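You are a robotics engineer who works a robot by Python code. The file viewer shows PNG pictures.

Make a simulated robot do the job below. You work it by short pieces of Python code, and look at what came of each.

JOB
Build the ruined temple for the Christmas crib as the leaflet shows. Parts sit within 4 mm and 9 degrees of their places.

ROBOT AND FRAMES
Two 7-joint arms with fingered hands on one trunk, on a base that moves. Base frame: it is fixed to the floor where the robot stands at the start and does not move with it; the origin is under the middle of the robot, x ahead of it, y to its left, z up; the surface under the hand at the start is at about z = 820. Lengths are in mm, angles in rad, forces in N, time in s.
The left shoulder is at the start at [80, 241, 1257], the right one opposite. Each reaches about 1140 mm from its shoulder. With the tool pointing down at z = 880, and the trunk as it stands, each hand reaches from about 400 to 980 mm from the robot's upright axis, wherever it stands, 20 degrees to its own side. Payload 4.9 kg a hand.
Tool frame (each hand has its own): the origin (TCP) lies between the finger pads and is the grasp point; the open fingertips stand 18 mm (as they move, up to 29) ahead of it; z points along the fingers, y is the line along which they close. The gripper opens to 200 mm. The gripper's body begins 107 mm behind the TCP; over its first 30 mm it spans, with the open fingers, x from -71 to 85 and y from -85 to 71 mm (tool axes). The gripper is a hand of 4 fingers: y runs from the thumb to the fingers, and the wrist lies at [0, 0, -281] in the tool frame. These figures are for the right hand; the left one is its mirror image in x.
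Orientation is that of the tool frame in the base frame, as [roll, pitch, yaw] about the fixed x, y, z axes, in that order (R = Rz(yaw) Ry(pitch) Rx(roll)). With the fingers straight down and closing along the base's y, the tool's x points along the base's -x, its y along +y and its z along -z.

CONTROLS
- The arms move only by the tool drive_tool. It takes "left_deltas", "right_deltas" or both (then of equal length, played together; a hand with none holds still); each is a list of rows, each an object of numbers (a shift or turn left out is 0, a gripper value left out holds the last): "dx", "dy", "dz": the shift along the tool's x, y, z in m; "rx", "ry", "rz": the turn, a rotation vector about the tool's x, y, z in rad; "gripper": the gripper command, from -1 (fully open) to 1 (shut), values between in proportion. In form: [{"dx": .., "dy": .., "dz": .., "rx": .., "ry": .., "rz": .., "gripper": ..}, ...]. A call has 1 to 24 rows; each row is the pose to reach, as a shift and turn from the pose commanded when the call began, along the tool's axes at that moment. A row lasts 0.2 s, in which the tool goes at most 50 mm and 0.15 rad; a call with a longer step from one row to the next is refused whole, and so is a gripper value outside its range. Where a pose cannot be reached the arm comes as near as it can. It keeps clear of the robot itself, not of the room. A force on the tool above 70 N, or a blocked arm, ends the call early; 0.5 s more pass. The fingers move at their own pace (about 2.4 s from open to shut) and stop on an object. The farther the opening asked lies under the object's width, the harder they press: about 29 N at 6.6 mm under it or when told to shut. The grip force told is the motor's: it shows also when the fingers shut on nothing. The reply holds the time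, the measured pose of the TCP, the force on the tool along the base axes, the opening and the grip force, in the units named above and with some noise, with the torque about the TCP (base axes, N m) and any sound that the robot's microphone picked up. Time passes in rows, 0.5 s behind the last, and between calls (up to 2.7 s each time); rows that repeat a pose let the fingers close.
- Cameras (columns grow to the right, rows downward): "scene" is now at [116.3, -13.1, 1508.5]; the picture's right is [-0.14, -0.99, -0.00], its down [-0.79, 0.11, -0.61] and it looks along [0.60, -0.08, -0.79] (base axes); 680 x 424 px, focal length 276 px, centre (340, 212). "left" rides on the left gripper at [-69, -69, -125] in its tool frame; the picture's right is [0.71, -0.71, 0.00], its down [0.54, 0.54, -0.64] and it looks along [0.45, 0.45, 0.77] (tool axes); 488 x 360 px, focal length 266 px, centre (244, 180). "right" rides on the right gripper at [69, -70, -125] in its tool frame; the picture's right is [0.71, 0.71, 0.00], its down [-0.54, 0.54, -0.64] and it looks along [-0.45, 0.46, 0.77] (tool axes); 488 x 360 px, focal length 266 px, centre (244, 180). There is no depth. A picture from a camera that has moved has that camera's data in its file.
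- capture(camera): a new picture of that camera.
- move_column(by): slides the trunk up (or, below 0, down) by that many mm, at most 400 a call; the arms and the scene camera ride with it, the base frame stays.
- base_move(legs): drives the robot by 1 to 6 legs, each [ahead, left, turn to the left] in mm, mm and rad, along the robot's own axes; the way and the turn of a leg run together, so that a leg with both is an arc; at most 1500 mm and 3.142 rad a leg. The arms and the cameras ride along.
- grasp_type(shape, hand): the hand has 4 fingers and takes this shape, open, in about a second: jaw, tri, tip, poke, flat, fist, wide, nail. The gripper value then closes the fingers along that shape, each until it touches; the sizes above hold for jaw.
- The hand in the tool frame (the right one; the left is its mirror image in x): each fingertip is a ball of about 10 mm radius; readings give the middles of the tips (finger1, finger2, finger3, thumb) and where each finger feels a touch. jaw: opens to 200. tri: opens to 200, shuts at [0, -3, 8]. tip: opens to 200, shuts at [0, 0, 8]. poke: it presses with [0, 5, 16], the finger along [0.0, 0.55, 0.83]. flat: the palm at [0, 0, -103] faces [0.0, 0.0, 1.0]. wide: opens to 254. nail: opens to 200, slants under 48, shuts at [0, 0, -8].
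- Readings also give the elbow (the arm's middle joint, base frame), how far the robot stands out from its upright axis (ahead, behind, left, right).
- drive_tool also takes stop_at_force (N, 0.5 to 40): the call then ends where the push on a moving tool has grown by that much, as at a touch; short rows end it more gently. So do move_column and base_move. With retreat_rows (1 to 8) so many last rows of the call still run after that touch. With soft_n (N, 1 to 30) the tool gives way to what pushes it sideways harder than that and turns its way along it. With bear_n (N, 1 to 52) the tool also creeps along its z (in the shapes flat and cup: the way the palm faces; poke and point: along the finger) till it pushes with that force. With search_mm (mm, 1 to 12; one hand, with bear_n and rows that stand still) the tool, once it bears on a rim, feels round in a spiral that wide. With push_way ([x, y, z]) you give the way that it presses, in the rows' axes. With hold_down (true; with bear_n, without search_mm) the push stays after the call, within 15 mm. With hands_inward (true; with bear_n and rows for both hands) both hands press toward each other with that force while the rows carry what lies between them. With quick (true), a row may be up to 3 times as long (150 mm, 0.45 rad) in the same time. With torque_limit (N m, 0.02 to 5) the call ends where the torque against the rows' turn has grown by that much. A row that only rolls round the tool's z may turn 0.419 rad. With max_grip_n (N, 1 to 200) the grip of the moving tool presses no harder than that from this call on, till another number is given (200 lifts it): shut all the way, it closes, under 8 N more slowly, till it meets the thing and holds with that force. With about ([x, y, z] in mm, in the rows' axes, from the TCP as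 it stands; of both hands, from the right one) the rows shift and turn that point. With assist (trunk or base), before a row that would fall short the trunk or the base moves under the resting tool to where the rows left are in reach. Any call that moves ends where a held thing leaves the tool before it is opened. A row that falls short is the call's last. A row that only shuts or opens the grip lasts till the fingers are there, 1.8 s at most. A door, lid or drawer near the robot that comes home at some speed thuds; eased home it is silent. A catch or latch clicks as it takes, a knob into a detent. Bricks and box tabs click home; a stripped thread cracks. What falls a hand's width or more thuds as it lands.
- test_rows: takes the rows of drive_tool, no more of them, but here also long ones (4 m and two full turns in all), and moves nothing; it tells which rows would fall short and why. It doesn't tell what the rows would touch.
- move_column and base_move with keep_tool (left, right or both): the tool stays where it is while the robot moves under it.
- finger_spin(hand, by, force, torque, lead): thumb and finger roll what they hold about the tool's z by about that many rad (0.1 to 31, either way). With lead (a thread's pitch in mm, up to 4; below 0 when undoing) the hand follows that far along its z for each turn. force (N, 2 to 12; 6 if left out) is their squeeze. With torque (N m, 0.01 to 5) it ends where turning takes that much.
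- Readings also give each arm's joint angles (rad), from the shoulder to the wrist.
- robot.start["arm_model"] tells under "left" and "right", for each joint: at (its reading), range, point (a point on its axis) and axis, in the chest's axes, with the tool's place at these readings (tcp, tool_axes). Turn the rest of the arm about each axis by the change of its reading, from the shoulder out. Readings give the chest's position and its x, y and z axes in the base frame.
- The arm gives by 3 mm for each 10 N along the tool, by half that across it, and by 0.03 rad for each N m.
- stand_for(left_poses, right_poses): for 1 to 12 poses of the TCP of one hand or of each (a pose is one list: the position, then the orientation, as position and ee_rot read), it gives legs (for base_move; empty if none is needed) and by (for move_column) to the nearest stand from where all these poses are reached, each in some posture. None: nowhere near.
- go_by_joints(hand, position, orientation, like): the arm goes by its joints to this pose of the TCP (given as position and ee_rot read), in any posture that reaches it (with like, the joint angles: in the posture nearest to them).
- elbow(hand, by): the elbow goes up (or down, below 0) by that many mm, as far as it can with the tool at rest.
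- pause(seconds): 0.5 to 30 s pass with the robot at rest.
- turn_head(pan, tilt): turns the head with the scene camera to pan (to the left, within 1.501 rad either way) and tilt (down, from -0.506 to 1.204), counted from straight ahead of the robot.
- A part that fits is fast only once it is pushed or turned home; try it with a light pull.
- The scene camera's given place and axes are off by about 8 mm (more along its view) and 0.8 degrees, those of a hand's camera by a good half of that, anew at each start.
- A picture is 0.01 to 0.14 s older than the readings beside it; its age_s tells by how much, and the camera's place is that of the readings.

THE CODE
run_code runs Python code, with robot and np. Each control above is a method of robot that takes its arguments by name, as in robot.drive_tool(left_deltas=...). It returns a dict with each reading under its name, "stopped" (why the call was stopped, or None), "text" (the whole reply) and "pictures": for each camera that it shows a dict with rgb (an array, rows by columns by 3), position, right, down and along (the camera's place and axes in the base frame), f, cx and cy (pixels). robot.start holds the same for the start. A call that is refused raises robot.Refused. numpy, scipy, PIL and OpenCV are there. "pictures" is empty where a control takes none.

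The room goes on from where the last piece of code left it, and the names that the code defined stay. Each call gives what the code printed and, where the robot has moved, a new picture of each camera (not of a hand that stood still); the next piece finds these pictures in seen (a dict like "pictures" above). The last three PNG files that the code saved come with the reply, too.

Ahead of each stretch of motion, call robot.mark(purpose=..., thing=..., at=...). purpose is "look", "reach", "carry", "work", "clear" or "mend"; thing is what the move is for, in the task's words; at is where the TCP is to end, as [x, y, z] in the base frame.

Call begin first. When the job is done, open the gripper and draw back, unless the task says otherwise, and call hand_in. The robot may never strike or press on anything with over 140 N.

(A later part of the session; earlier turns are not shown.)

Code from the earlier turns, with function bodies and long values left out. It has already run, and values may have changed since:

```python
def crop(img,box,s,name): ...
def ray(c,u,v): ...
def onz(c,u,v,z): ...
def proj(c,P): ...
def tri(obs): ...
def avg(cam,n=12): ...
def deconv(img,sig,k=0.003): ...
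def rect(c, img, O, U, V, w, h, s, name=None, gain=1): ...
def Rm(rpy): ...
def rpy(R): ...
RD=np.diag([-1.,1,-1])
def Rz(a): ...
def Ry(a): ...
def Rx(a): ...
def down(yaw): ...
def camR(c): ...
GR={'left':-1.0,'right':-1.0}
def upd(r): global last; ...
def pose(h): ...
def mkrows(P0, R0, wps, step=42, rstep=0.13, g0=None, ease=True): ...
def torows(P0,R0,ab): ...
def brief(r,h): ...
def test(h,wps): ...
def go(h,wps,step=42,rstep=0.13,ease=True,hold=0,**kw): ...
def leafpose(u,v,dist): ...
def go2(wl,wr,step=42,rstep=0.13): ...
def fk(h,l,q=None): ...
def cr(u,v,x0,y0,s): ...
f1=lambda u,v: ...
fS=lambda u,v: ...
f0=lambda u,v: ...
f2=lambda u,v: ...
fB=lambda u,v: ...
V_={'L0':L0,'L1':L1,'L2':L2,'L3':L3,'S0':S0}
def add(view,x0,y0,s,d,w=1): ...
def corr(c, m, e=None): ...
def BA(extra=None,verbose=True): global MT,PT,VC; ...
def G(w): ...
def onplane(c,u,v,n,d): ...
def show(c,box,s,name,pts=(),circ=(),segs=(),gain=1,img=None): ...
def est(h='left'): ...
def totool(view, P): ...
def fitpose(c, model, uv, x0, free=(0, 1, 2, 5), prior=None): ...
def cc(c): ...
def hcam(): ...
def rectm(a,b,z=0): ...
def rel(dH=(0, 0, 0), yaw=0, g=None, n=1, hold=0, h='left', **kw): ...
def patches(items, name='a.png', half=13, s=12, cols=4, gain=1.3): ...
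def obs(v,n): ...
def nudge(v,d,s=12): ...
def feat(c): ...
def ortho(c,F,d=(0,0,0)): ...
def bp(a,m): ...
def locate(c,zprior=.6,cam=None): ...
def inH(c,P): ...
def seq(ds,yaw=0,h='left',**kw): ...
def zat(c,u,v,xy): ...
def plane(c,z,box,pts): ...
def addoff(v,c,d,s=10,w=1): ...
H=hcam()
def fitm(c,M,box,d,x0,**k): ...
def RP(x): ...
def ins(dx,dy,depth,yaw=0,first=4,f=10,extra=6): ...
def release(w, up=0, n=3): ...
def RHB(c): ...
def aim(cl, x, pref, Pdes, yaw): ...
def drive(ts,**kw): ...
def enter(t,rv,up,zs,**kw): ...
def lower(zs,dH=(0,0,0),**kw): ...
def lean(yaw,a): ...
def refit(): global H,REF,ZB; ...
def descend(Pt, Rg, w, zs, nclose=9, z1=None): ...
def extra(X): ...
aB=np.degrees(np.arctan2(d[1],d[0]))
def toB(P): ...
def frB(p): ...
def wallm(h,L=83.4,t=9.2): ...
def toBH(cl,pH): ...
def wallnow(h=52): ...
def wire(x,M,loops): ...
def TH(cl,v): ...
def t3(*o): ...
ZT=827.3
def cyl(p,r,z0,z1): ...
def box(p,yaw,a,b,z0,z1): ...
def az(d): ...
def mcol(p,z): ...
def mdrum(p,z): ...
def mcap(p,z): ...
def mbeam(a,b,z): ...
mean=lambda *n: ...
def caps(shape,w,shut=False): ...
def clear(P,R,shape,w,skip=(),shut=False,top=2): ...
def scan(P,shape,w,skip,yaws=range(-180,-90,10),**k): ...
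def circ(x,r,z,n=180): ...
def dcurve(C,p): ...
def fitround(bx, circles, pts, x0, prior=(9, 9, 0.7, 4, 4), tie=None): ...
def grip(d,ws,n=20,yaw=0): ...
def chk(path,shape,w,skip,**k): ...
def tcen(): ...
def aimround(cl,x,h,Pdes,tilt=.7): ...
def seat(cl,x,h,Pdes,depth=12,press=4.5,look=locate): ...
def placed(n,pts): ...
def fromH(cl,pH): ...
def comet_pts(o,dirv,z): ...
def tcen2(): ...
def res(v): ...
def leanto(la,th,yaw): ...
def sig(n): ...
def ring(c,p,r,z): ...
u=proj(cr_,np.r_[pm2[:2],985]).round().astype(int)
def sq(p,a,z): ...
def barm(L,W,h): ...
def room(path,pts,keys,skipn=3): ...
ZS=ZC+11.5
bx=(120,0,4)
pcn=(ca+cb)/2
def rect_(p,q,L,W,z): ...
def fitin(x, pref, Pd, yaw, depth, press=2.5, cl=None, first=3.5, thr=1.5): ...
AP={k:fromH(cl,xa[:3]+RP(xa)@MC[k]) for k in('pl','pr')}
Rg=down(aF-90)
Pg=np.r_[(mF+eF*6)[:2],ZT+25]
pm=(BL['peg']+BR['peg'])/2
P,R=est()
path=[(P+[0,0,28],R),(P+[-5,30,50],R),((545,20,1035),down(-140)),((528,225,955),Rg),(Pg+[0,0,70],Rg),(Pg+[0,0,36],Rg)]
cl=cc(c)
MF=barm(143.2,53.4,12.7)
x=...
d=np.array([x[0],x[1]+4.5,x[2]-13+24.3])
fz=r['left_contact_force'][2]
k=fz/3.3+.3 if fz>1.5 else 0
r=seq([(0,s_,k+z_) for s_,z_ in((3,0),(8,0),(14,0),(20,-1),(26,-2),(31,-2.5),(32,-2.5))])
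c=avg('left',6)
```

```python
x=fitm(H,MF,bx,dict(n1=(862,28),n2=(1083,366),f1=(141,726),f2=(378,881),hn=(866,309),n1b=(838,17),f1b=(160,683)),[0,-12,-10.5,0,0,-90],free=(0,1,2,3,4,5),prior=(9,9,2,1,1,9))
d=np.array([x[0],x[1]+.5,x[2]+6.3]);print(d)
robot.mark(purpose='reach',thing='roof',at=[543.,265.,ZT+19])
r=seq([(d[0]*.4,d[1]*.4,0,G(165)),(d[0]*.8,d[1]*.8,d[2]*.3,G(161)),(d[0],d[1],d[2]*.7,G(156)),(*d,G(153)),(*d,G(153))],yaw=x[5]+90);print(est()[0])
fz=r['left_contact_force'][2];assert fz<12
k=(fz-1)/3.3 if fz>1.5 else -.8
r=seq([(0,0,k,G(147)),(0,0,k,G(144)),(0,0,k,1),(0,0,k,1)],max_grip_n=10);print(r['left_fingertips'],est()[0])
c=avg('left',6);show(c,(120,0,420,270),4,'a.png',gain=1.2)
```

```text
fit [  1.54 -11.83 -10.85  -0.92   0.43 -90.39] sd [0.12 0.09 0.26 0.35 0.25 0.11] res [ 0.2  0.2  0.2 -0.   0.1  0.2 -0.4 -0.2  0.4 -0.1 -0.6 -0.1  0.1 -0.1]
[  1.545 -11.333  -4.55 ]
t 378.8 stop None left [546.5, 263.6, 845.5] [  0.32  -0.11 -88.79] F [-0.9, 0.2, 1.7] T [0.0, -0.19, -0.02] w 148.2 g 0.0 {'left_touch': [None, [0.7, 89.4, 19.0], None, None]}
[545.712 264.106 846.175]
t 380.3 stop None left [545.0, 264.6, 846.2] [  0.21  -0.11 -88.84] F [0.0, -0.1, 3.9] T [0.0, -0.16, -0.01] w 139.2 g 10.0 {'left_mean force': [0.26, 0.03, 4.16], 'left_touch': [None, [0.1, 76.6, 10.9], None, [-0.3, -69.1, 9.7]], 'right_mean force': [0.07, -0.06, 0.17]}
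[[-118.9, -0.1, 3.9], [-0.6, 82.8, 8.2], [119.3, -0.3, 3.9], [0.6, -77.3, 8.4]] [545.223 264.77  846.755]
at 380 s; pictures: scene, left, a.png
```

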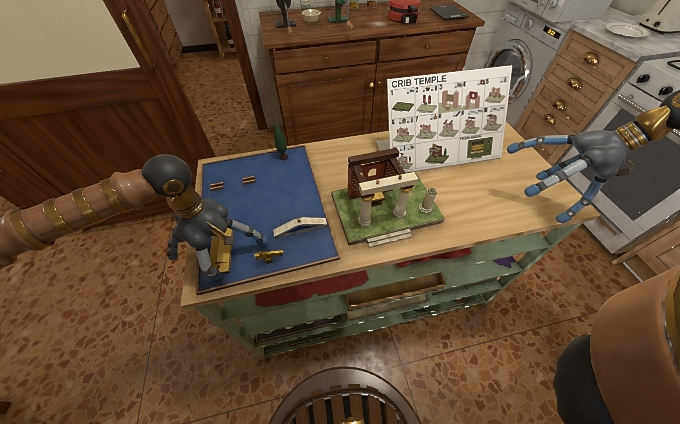

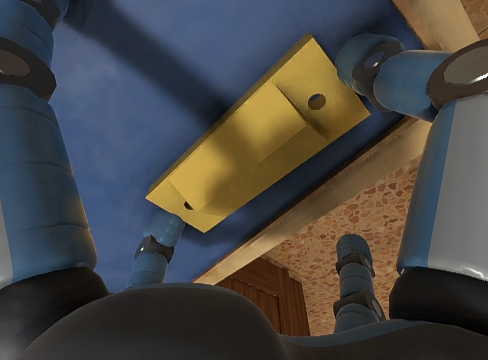

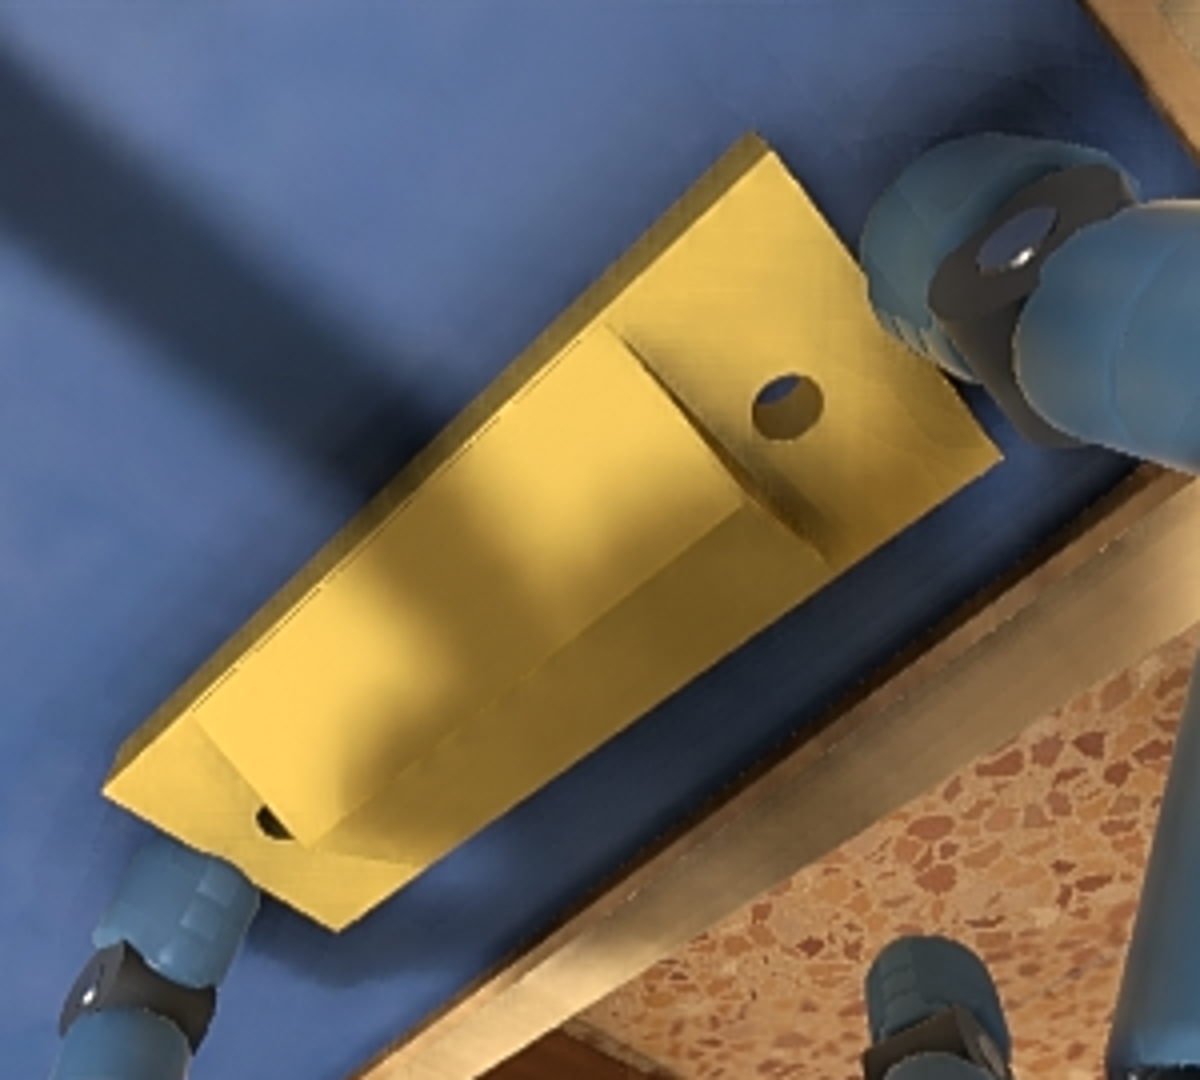

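```python
x1=fitm(H,MF,bx,dict(n1=(772,151),n2=(1004,457),f1=(102,792),f2=(339,933),hn=(787,406),n1b=(754,130),f1b=(120,748)),[0,3,-6,0,0,-90],free=(0,1,2,3,4,5),prior=(9,9,2,9,3,9))
robot.mark(purpose='carry',thing='roof',at=[float(pm[0]),float(pm[1]),ZS+19])
r=seq([(0,0,4,1),(0,0,12,1),(0,0,24,1),(0,0,38,1)]);print(r['left_fingertips'],est()[0])
c=avg('left',6);show(c,(120,0,420,270),4,'a.png',gain=1.2)
```

```text
fit [ -0.41   2.53  -6.74  -0.32   0.06 -90.  ] sd [0.14 0.08 0.29 0.37 0.24 0.11] res [ 0.   0.1 -0.2  0.1 -0.1  0.4 -0.4  0.   0.7  0.1 -0.5 -0.2  0.4 -0.4]
t 381.6 stop None left [544.2, 266.4, 884.0] [ -0.09  -0.17 -88.96] F [0.0, -0.7, -0.5] T [0.07, 0.02, 0.01] w 154.4 g 9.5 {'left_touch': [None, [0.4, 73.7, 8.5], None, [0.4, -70.6, 7.9]]}
[[-116.0, 0.2, 5.4], [-0.3, 81.0, 7.5], [116.4, 0.6, 5.7], [0.6, -77.3, 8.4]] [543.77  266.233 884.442]
at 382 s; pictures: scene, left, a.png
```

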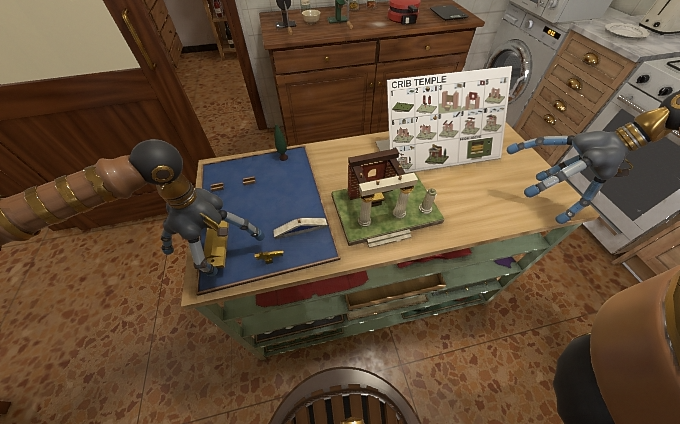

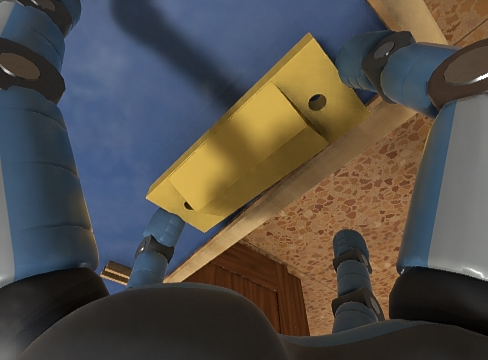

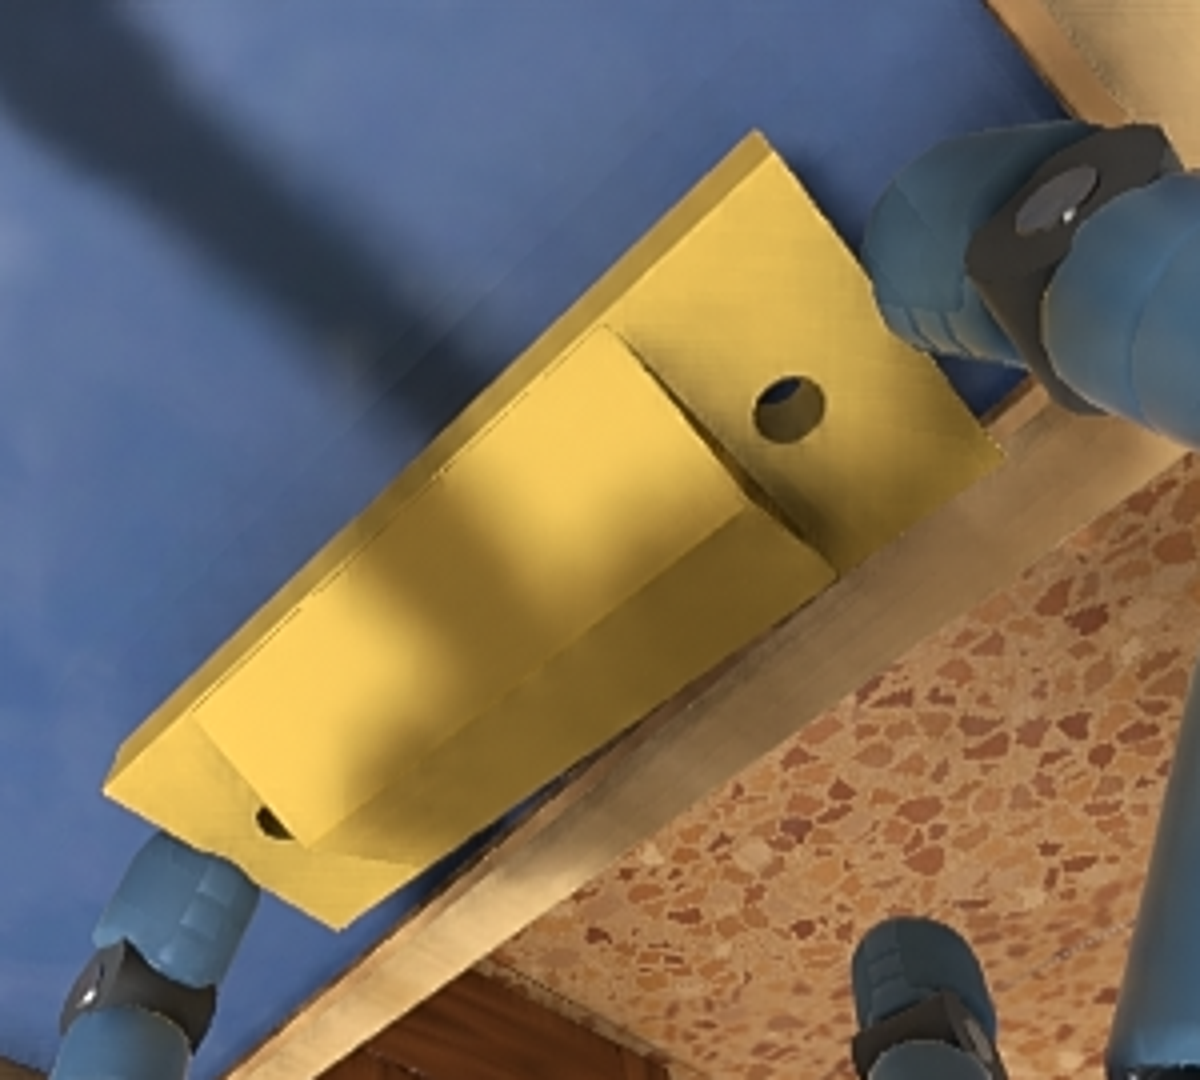

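```python
x=fitm(H,MF,bx,dict(n1=(773,152),n2=(1005,459),f1=(103,792),f2=(340,932),hn=(789,409),n1b=(756,129),f1b=(120,748)),x1,free=(0,1,2,3,4,5),prior=(9,9,2,9,3,9))
sa=np.array([628.5,-141.4,988.5]);sb=np.array([641.2,-251.1,988.5]);pm=(sa+sb)/2
Rh=Rz(az(sa-sb))@RP(x).T;Rg=Rh@RD;hv=pm+[0,0,15]-Rh@(x[:3]+RP(x)@[0,0,-12.7]);print(hv)
P,R=est()
path=[(P+[0,-5,45],R),((580,150,1020),down(-130)),((615,-20,1055),Rg),(hv+[-3,28,28],Rg),(hv+[0,0,14],Rg),(hv,Rg)]
assert chk(path,'tip',150,('roof',),shut=True)>8
assert room(path,box([0,3],x[5],143,54,-20,-7),('pierL','rear*','beamA*','beamB*','arch*','ped','comet'))>12
r=go('left',path,step=36,rstep=.11,hold=1);print(r['left_fingertips'])
c=avg('left',8);cl=locate(c,1);V_['L34']=c;print(est()[0])
show(c,(120,0,420,270),4,'a.png',gain=1.2,pts=[proj(cl,q) for q in(AP['pl'],AP['pr'],sa,sb)],segs=[proj(cl,rect_(AP['pl'],AP['pr'],150,26,AP['pl'][2]-11.6))])
cr_=avg('right',12);show(cr_,(u[0]-50,u[1]-35,u[0]+70,u[1]+45),9,'b.png',img=deconv(cr_['img'],.9),gain=1.4)
```

```text
fit [ -0.4    2.48  -6.35   0.04  -0.38 -89.92] sd [0.14 0.08 0.29 0.37 0.24 0.11] res [ 0.1  0.2  0.1 -0.  -0.2  0.4 -0.5 -0.   0.5 -0.2 -0.6  0.   0.5 -0.5]
[ 634.16  -193.786 1022.538]
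least room (25.1, 'beamB*', [634.0, -194.0, 1023.0])
load room [ 76  75  75  77  79  79  78  78  79  81  83  86  89  92  96 100 105 110 115 120 122 124 125 127 130 132 134 128 119 109 100  91  83  75  68  61  55  51  46
  42  41  40  40  36  34  33  33  33  32  32  32  31  31  28  25  23  16  14]
t 386.8 stop None left [635.5, -197.2, 1022.4] [   0.38    0.17 -173.41] F [-0.3, -0.3, -1.1] T [-0.01, 0.03, 0.02] w 154.4 g 10.4 {'left_touch': [None, [-0.3, 73.5, 8.1], None, [0.1, -70.3, 7.9]]}
[[-116.0, 0.2, 5.4], [-0.3, 81.0, 7.5], [116.4, 0.6, 5.7], [0.6, -77.3, 8.4]]
locate [ 0.26 -0.4  -0.23] n 12121 ncc 0.94
[ 635.663 -196.501 1022.783]
at 387 s; pictures: scene, left, a.png, b.png
```

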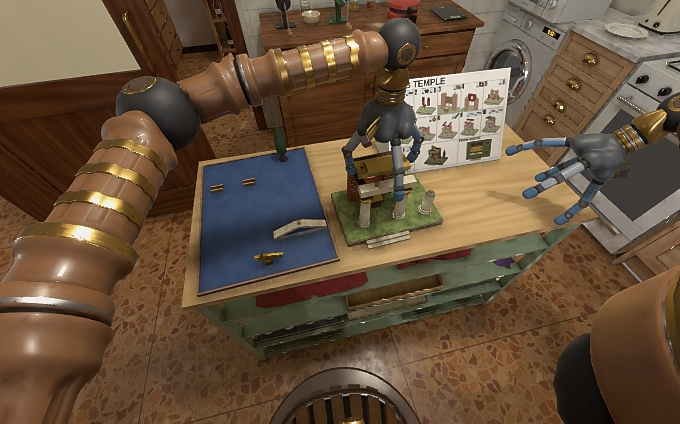

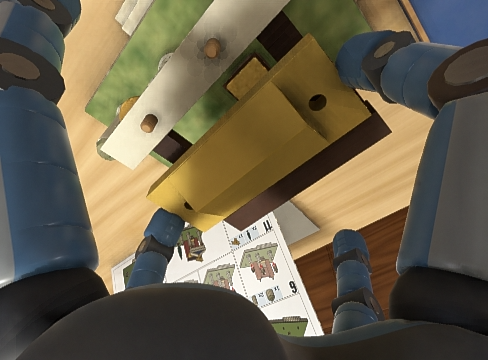

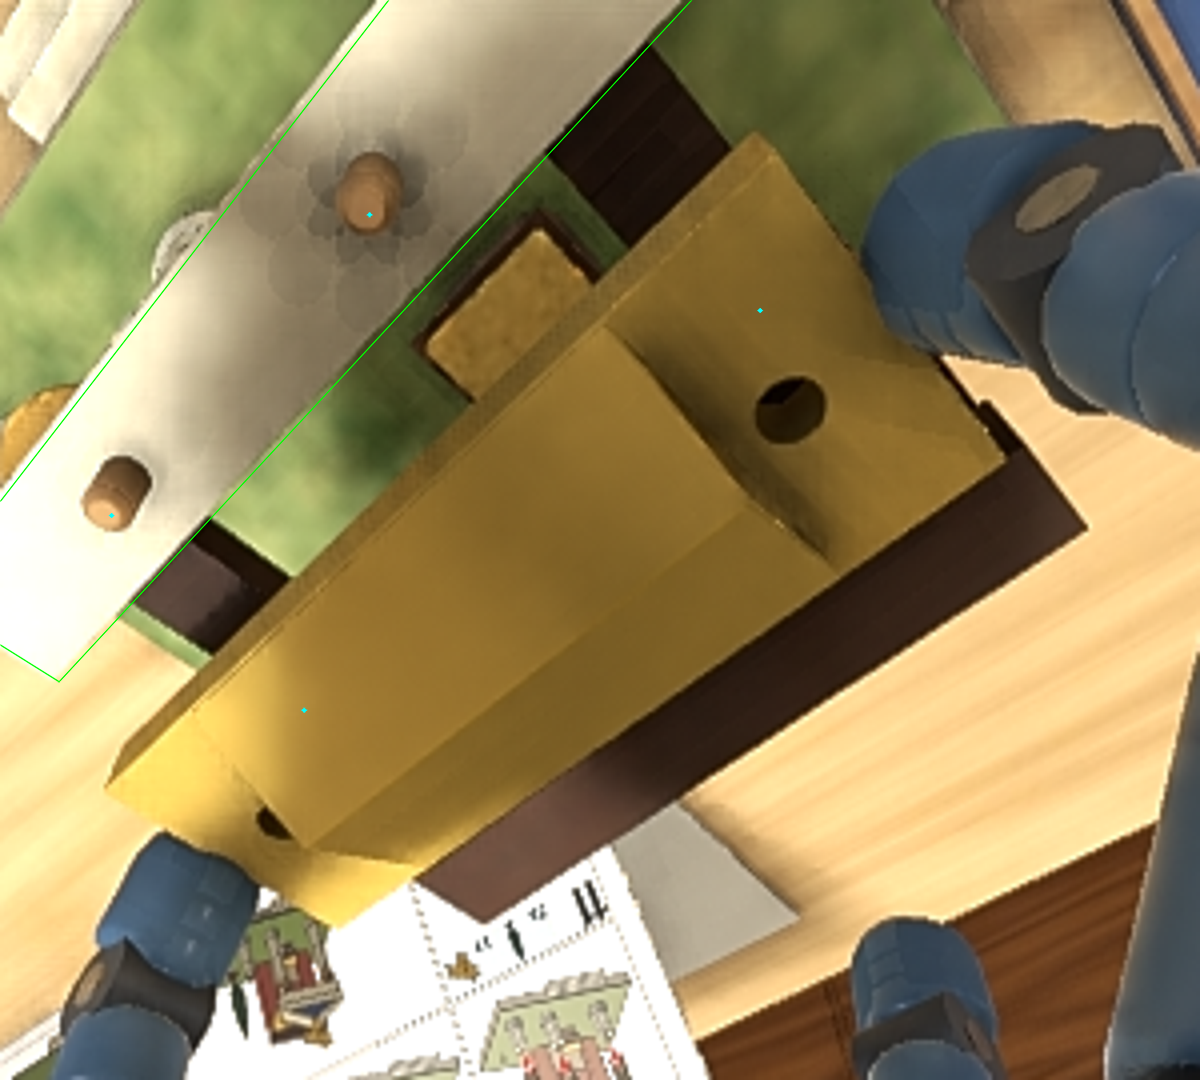

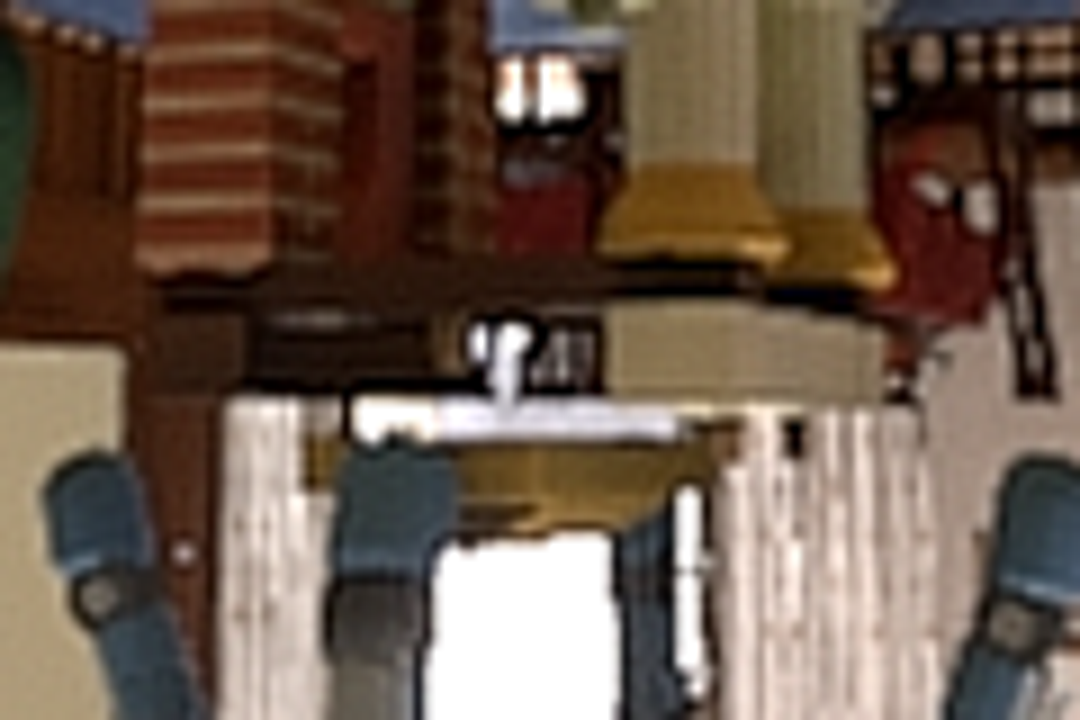

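```python
x=fitm(H,MF,bx,dict(n1=(774,153),n2=(1006,461),f1=(105,790),f2=(341,931),hn=(790,409),n1b=(756,129),f1b=(121,746)),x,free=(0,1,2,3,4,5),prior=(9,9,2,9,3,9))
sa2=sa+[-.2,0,0];sb2=sb+[-.3,0,0];Pd=(sa2+sb2)/2
robot.mark(purpose='work',thing='roof onto the side beam pegs',at=(hv-[0,0,26.5]).tolist())
ok=fitin(x,(0,0,-12.7),Pd,az(sa2-sb2),11.5,press=2,cl=cl)
c=avg('left',6);cl=locate(c,1);V_['L35']=c;show(c,(120,0,420,270),4,'a.png',gain=1.3)
for s_,p_ in((55.2,sa2),(-55.2,sb2)):
    q=fromH(cl,x[:3]+RP(x)@[s_,0,-12.7]);print(q,q-p_)
cr_=avg('right',12);show(cr_,(u[0]-50,u[1]-35,u[0]+70,u[1]+45),9,'b.png',img=deconv(cr_['img'],.9),gain=1.4)
```

```text
fit [ -0.47   2.47  -6.46  -0.14  -0.66 -89.9 ] sd [0.14 0.08 0.29 0.37 0.24 0.11] res [ 0.   0.1  0.1 -0.2 -0.4  0.5 -0.6 -0.1  0.4 -0.  -0.4  0.1  0.7 -0.4]
shift [  2.11  -2.81 -15.35] turn [ 0.27 -0.36 -0.13]
t 387.9 stop None left [633.0, -192.8, 1011.2] [   0.72   -0.52 -173.3 ] F [1.3, 0.1, -1.8] T [0.01, 0.02, -0.01] w 154.4 g 9.6 {'left_touch': [None, [0.1, 73.8, 8.3], None, [-0.4, -70.8, 8.6]]}
locate [ 0.28 -0.17 -1.43] n 11313 ncc 0.94
shift [-0.27  0.8  -3.48] turn [ 0.    0.26 -0.11]
t 389.2 stop None left [634.0, -194.9, 1002.2] [   0.61   -0.46 -173.3 ] F [-0.3, 0.7, -0.9] T [0.0, 0.01, -0.02] w 154.4 g 10.2 {'left_mean force': [-0.43, 0.01, -0.65], 'left_touch': [None, [0.3, 73.7, 7.9], None, [0.1, -69.9, 7.9]], 'right_mean force': [-0.47, 0.07, -0.08]}
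locate [ 0.57 -1.87 -0.35] n 10575 ncc 0.94
shift [ 0.19 -0.34  4.14] turn [-0.    0.25 -0.13]
t 390.5 stop None left [633.9, -194.0, 997.7] [   0.72   -0.46 -173.3 ] F [0.2, -0.6, 4.1] T [0.02, 0.03, 0.03] w 154.4 g 9.9 {'left_mean force': [-0.39, -0.66, 4.03], 'left_touch': [None, [0.1, 74.6, 8.1], None, [-0.1, -70.3, 8.3]], 'right_mean force': [-0.32, 0.05, 0.11]}
[ 633.739 -193.674  997.365]
locate [ 0.36 -0.75  0.03] n 10117 ncc 0.94
[ 628.273 -141.692  977.981] [ -0.027  -0.292 -10.519]
[ 641.17  -251.336  977.95 ] [  0.27   -0.236 -10.55 ]
at 391 s; pictures: scene, left, a.png, b.png
```

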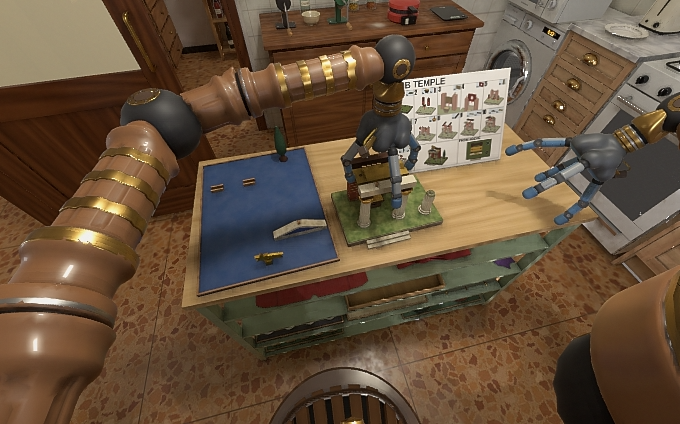

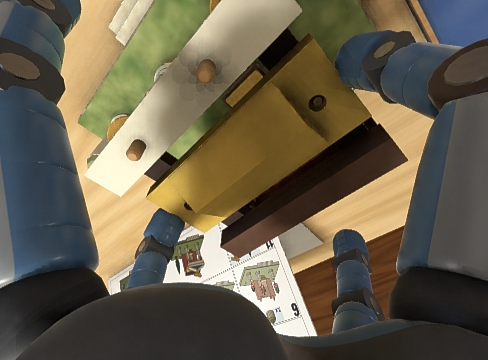

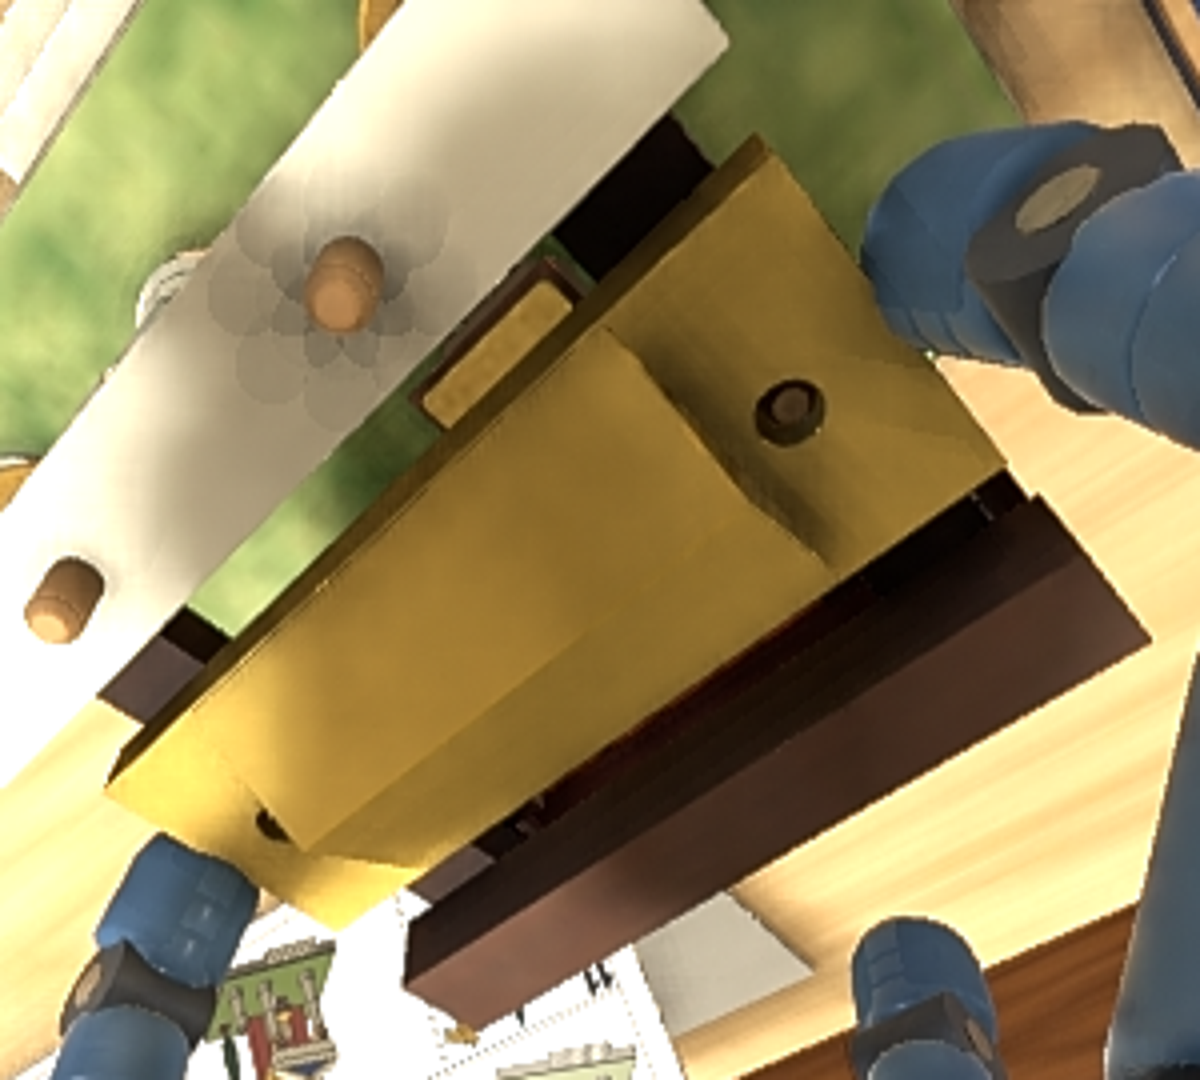

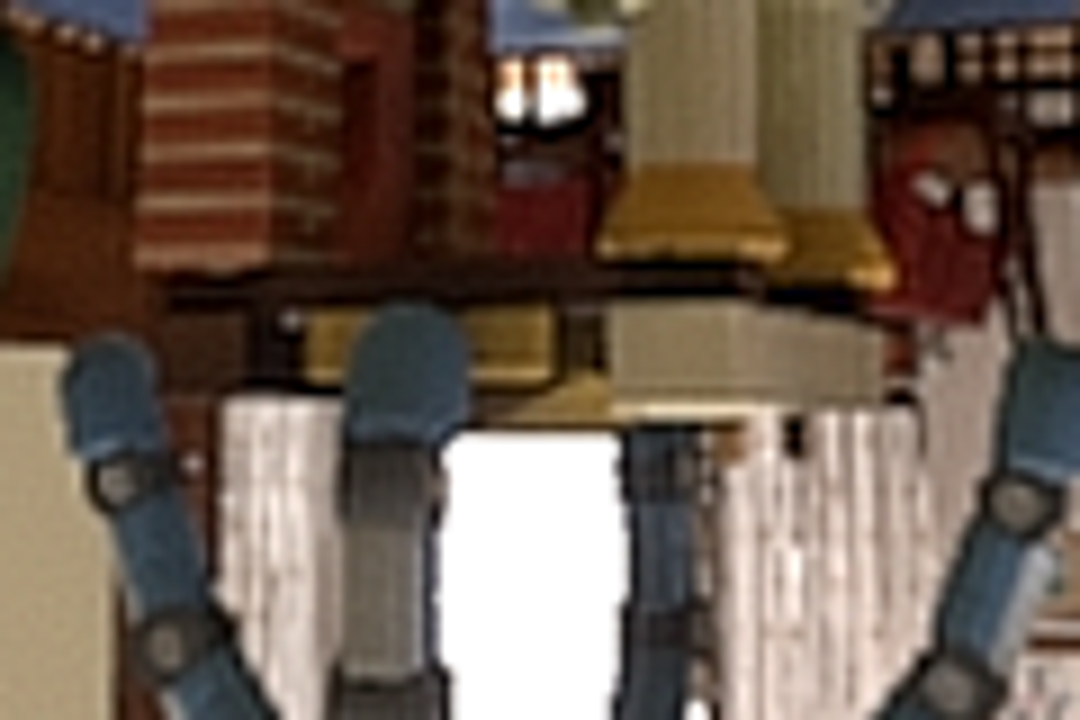

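```python
print(plane(cl,1008.1,bx,[(338,308),(54,625)]),AP)
AP2=plane(cl,1008.1,bx,[(338,308),(54,625)])
placed('roof',np.vstack([box(pm,aB,143,54,ZS,ZS+13.5),box(pm,aB,92,24,ZS,ZS+24)]))
c30=cc(V_['L30']);b30=(100,0,4)
Q=plane(c30,ZT+12,b30,[(32,603),(132,660),(636,90)]);print(Q,az(Q[2]-Q[1]),np.linalg.norm(Q[2]-Q[1]),(Q[0]+Q[2])/2,plane(c30,879.2,b30,[(250,497)]))
mP=np.r_[PT['ped'][:2]+[.7,0],ZT];aP=az(Q[2]-Q[1]);Rg=down(aP-315)
print(clear(mP+[0,0,28],Rg,'jaw',58,('ped',)),clear(mP+[0,0,88],Rg,'jaw',200,()),clear(np.r_[pcn[:2],996+28],Rg,'jaw',58,(),top=3))
robot.mark(purpose='clear',thing='roof',at=[634,-194,1045])
r=seq([(0,0,1,G(165)),(0,0,2,G(165)),(0,0,3,G(165))])
robot.mark(purpose='reach',thing='pediment',at=(mP+[0,0,28]).tolist())
P,R=est()
path=[(P+[0,0,30],R),(P+[-4,30,52],R),((600,-40,1040),down(-195)),((590,30,975),Rg),(mP+[0,0,90],Rg)]
assert chk(path,'tip',165,('roof*',))>8
r=go('left',path,step=44)
r=upd(robot.grasp_type(shape='jaw',hand='left'));GR['left']=-1
c=avg('left',8);cl=cc(c);V_['L36']=c;print(est()[0],r['left_fingertips'])
show(c,(60,0,330,200),5,'a.png',gain=1.1,pts=[proj(cl,PT['ped'])])
```

```text
[[ 578.762 -173.909 1008.1  ]
 [ 585.409 -233.377 1008.1  ]] {'pl': array([ 579.37 , -173.398, 1008.031]), 'pr': array([ 586.238, -233.004, 1008.117])}
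[[585.452 -37.552 839.3  ]
 [608.769 -35.09  839.3  ]
 [589.435 120.77  839.3  ]] 97.07097682304308 157.05493420923116 [587.444  41.609 839.3  ] [[586.854  41.025 879.2  ]]
[(20.1, 'comet'), (37.1, 'rimR')] [(25.5, 'comet'), (63.5, 'rimR')] [(7.2, 'roof*'), (12.7, 'arch*'), (29.7, 'beamA*')]
t 391.6 stop None left [634.3, -194.3, 997.4] [   0.72   -0.46 -173.3 ] F [-0.6, 0.4, -0.2] T [-0.02, 0.04, -0.01] w 164.9 g 0.1 {}
least room (14.8, 'arch*', [598.0, -25.0, 1026.0])
t 394.1 stop None left [586.3, 43.5, 918.9] [ -0.21   0.06 141.96] F [-0.2, -0.3, 0.2] T [-0.02, -0.02, -0.04] w 165.1 g 0.1 {}
[585.543  44.069 919.261] [[-111.5, -0.5, 7.9], [0.2, 109.7, 9.2], [111.1, 0.0, 7.3], [0.2, -109.1, 8.7]]
at 395 s; pictures: scene, left, a.png
```

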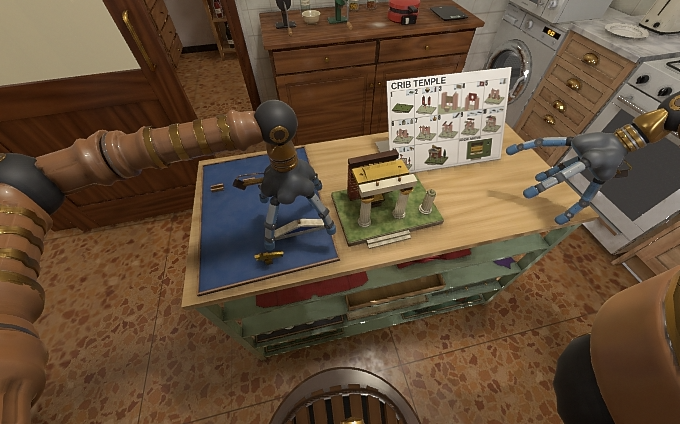

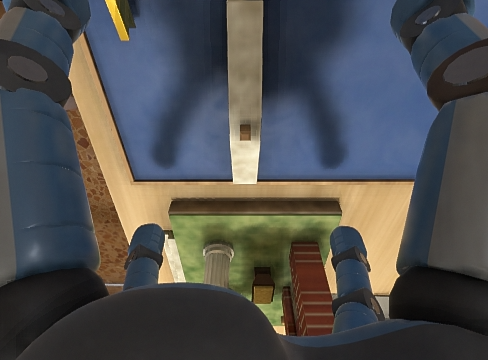

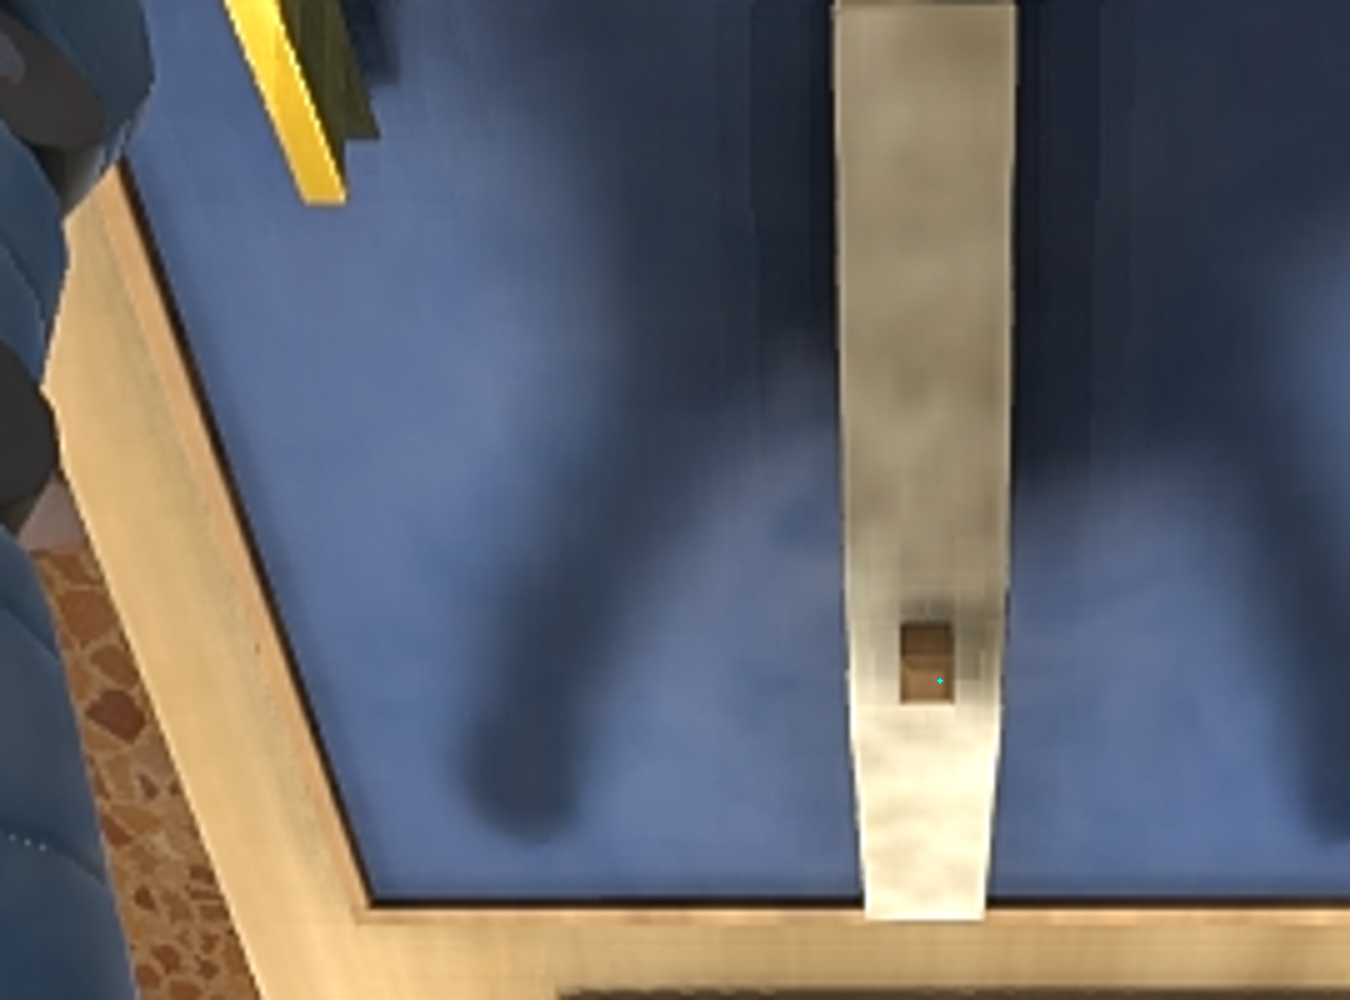

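```python
b36=(60,0,5);c29=cc(V_['L29']);b29=(130,0,4)
rfw,_=tri([(c30,)+cr(32,603,*b30),(cl,)+cr(866,918,*b36)]);rbk,_=tri([(c30,)+cr(132,660,*b30),(cl,)+cr(984,918,*b36)]);lbk,e_=tri([(c30,)+cr(636,90,*b30),(cl,)+cr(1018,6,*b36),(c29,)+cr(184,208,*b29)]);print(rfw,rbk,lbk,e_)
lb=plane(c29,ZT,b29,[(62,186),(199,186)]);print(lb,zat(c29,*cr(30,208,*b29),lb[0]),zat(c29,*cr(184,208,*b29),lb[1]))
for ze in(836,838,840):
    Q=plane(cl,ze,b36,[(834,6),(1018,6),(866,918),(984,918)]);print(ze,'L',np.linalg.norm(Q[0]+Q[1]-Q[2]-Q[3])/2,np.linalg.norm(Q[0]-Q[1]),np.linalg.norm(Q[2]-Q[3]),Q.mean(0),az(Q[0]+Q[1]-Q[2]-Q[3]))
pp=plane(cl,879.2,b36,[(927,686)])[0];print(pp,zat(cl,*cr(926,622,*b36),pp+Rz(aP)[:,0]*4))
Pg=np.r_[pp[:2],ZT+28]
r=descend(Pg,Rg,58,[44,32,18,6,0,0],nclose=9)
c=avg('left',6);cl=cc(c);print(inH(cl,pp));show(c,(170,0,330,250),4,'a.png',gain=1.2)
```

```text
[580.971 -20.828 859.603] [603.577 -22.688 854.568] [588.166 120.199 841.07 ] [array([-1.6, -0.4]), array([ 2.4, -0.6]), array([-1.1, -0.3])]
[[566.218 117.39  827.3  ]
 [588.558 120.024 827.3  ]] (np.float64(842.8), np.float64(0.5)) (np.float64(840.4), np.float64(0.2))
836 L 159.39920607019965 24.519390159266237 24.739904325922396 [584.633  38.648 836.   ] 97.01378467560207
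838 L 157.8979879110946 24.288467090922687 24.506904460087163 [584.508  39.586 838.   ] 97.01378467560208
840 L 156.39676975198958 24.057544022578906 24.273904594251935 [584.383  40.525 840.   ] 97.01378467560205
[584.525  39.967 879.2  ] (np.float64(867.2), np.float64(0.1))
t 398.3 stop None left [587.0, 39.1, 854.4] [ -0.21   0.06 142.07] F [-0.2, -0.2, 0.5] T [0.02, 0.01, -0.02] w 56.7 g 0.1 {}
[[-33.7, -0.3, 6.6], [0.6, 34.1, 6.9], [34.2, 0.1, 6.6], [-0.1, -38.6, 7.2]] [586.443  40.269 854.261]
[ 0.286  2.104 25.127]
at 398 s; pictures: scene, left, a.png
```

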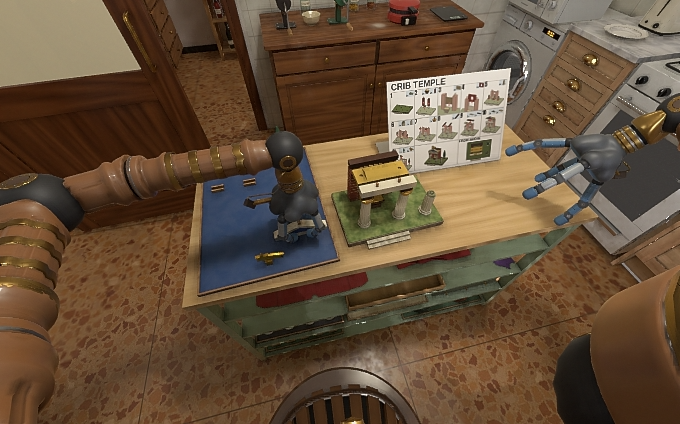

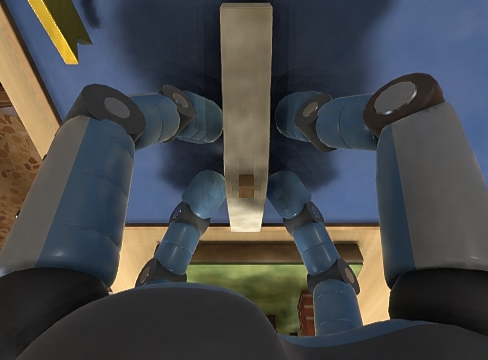

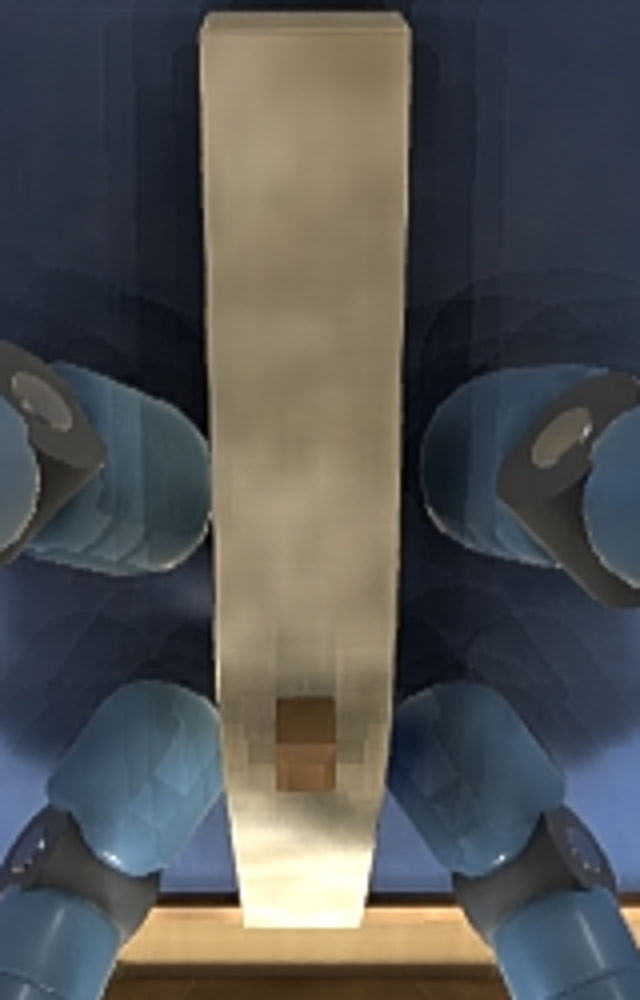

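```python
bx=(170,0,4)
Q=plane(cl,840.5,bx,[(200,31),(413,31),(246,927),(361,927)]);LP=np.linalg.norm(Q[0]+Q[1]-Q[2]-Q[3])/2;print(LP,np.linalg.norm(Q[0]-Q[1]),np.linalg.norm(Q[2]-Q[3]),Q.mean(0),plane(cl,879.2,bx,[(306,772)]),zat(cl,*cr(306,772,*bx),Q.mean(0)),zat(cl,*cr(304,12,*bx),(Q[0]+Q[1])/2))
MP=barm(156,24.1,13.2);MP['peg']=(0,0,38.7)
x=fitm(H,MP,bx,dict(n1=(200,31),n2=(413,31),f1=(246,927),f2=(361,927),n1b=(206,12),n2b=(402,12),peg=(306,772)),[0,1,-14,0,0,-45],free=(0,1,2,5),prior=(9,9,2,1,1,9))
d=(x[0],x[1]+.4,0)
r=seq([d+(G(51),),d+(G(47),),d+(G(45),),d+(1,),d+(1,)],max_grip_n=10);print(r['left_fingertips'],est()[0])
assert r['left_grasp_force']>8 and all(q is not None for q in r['left_touch'])
ap=(AP2+np.array([AP['pl'],AP['pr']]))/2;pa_=ap.mean(0)
robot.mark(purpose='carry',thing='pediment',at=[float(pa_[0]),float(pa_[1]),1024.])
Rg=down(az(ap[0]-ap[1])-315);hv=np.r_[pa_[:2],1008+13+26]
P,R=est()
path=[(P+[0,0,50],R),(P+[-5,15,150],Rg),((574,-5,1068),Rg),(hv+[-3,30,22],Rg),(hv+[0,0,12],Rg),(hv,Rg)]
assert chk(path,'jaw',40,('ped',))>8
assert room(path,box([0,0],-45,156,24,-27,-13),('capA*','beamA*','roof*','arch*','colA*','drumB*','comet'))>12
r=go('left',path,step=38,rstep=.11,hold=1);print(r['left_fingertips'])
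c=avg('left',8);cl=locate(c,1);V_['L37']=c;print(est()[0])
show(c,(150,0,390,250),4,'a.png',gain=1.1,pts=[proj(cl,q) for q in ap],segs=[proj(cl,rect_(ap[0],ap[1],150,26,996.5))])
cr_=avg('right',12);show(cr_,(u[0]-50,u[1]-25,u[0]+70,u[1]+55),9,'b.png',img=deconv(cr_['img'],.9),gain=1.4)
```

```text
156.47849123002226 24.14353828785467 23.78440763597916 [585.936  41.686 840.5  ] [[585.745  41.748 879.2  ]] (np.float64(879.1), np.float64(0.2)) (np.float64(822.4), np.float64(0.1))
fit [  0.72  -0.25 -13.02   0.     0.   -44.96] sd [0.09 0.09 0.21 0.07] res [-0.3 -0.4 -0.1 -0.6 -0.2 -0.2  0.3 -0.2  0.1  0.7  0.4  0.5 -0.1  0.2]
t 400.2 stop None left [585.8, 39.2, 854.5] [ -0.21   0.06 142.07] F [-0.3, 0.2, -0.4] T [0.01, 0.03, 0.0] w 46.3 g 9.9 {'left_mean force': [-0.28, 0.09, 0.11], 'left_touch': [[-20.1, -4.2, 4.3], [4.4, 19.4, 5.1], [21.5, 4.1, 4.5], [-4.8, -23.5, 5.7]], 'right_mean force': [0.19, -0.36, 0.08]}
[[-25.7, 1.0, 5.3], [-2.0, 26.3, 4.5], [27.0, -1.8, 5.2], [0.5, -29.4, 5.7]] [586.243  39.469 854.111]
least room (24.3, 'arch*', [582.0, -203.0, 1047.0])
load room [ 53  53  53  55  58  60  62  66  70  75  80  85  92  98 102 103  96  89  83  77  72  68  65  64  63  56  51  47  46  46  42  37  34  34  34  34  34  34  34
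  34  34  35  32  29  26  19  14]
t 403.5 stop None left [581.7, -205.9, 1047.3] [  0.03  -0.06 141.5 ] F [1.3, 0.2, -1.6] T [-0.03, -0.01, 0.03] w 45.4 g 10.4 {'left_touch': [[-19.9, -5.4, 4.6], [3.0, 20.7, 4.8], [21.7, 3.4, 5.7], [-5.1, -24.1, 6.6]]}
[[-25.7, 1.0, 5.3], [-1.1, 25.9, 4.7], [25.7, -1.4, 4.3], [0.5, -29.4, 5.7]]
locate: too little grass 2854
[ 581.399 -205.267 1047.986]
at 403 s; pictures: scene, left, a.png, b.png
```

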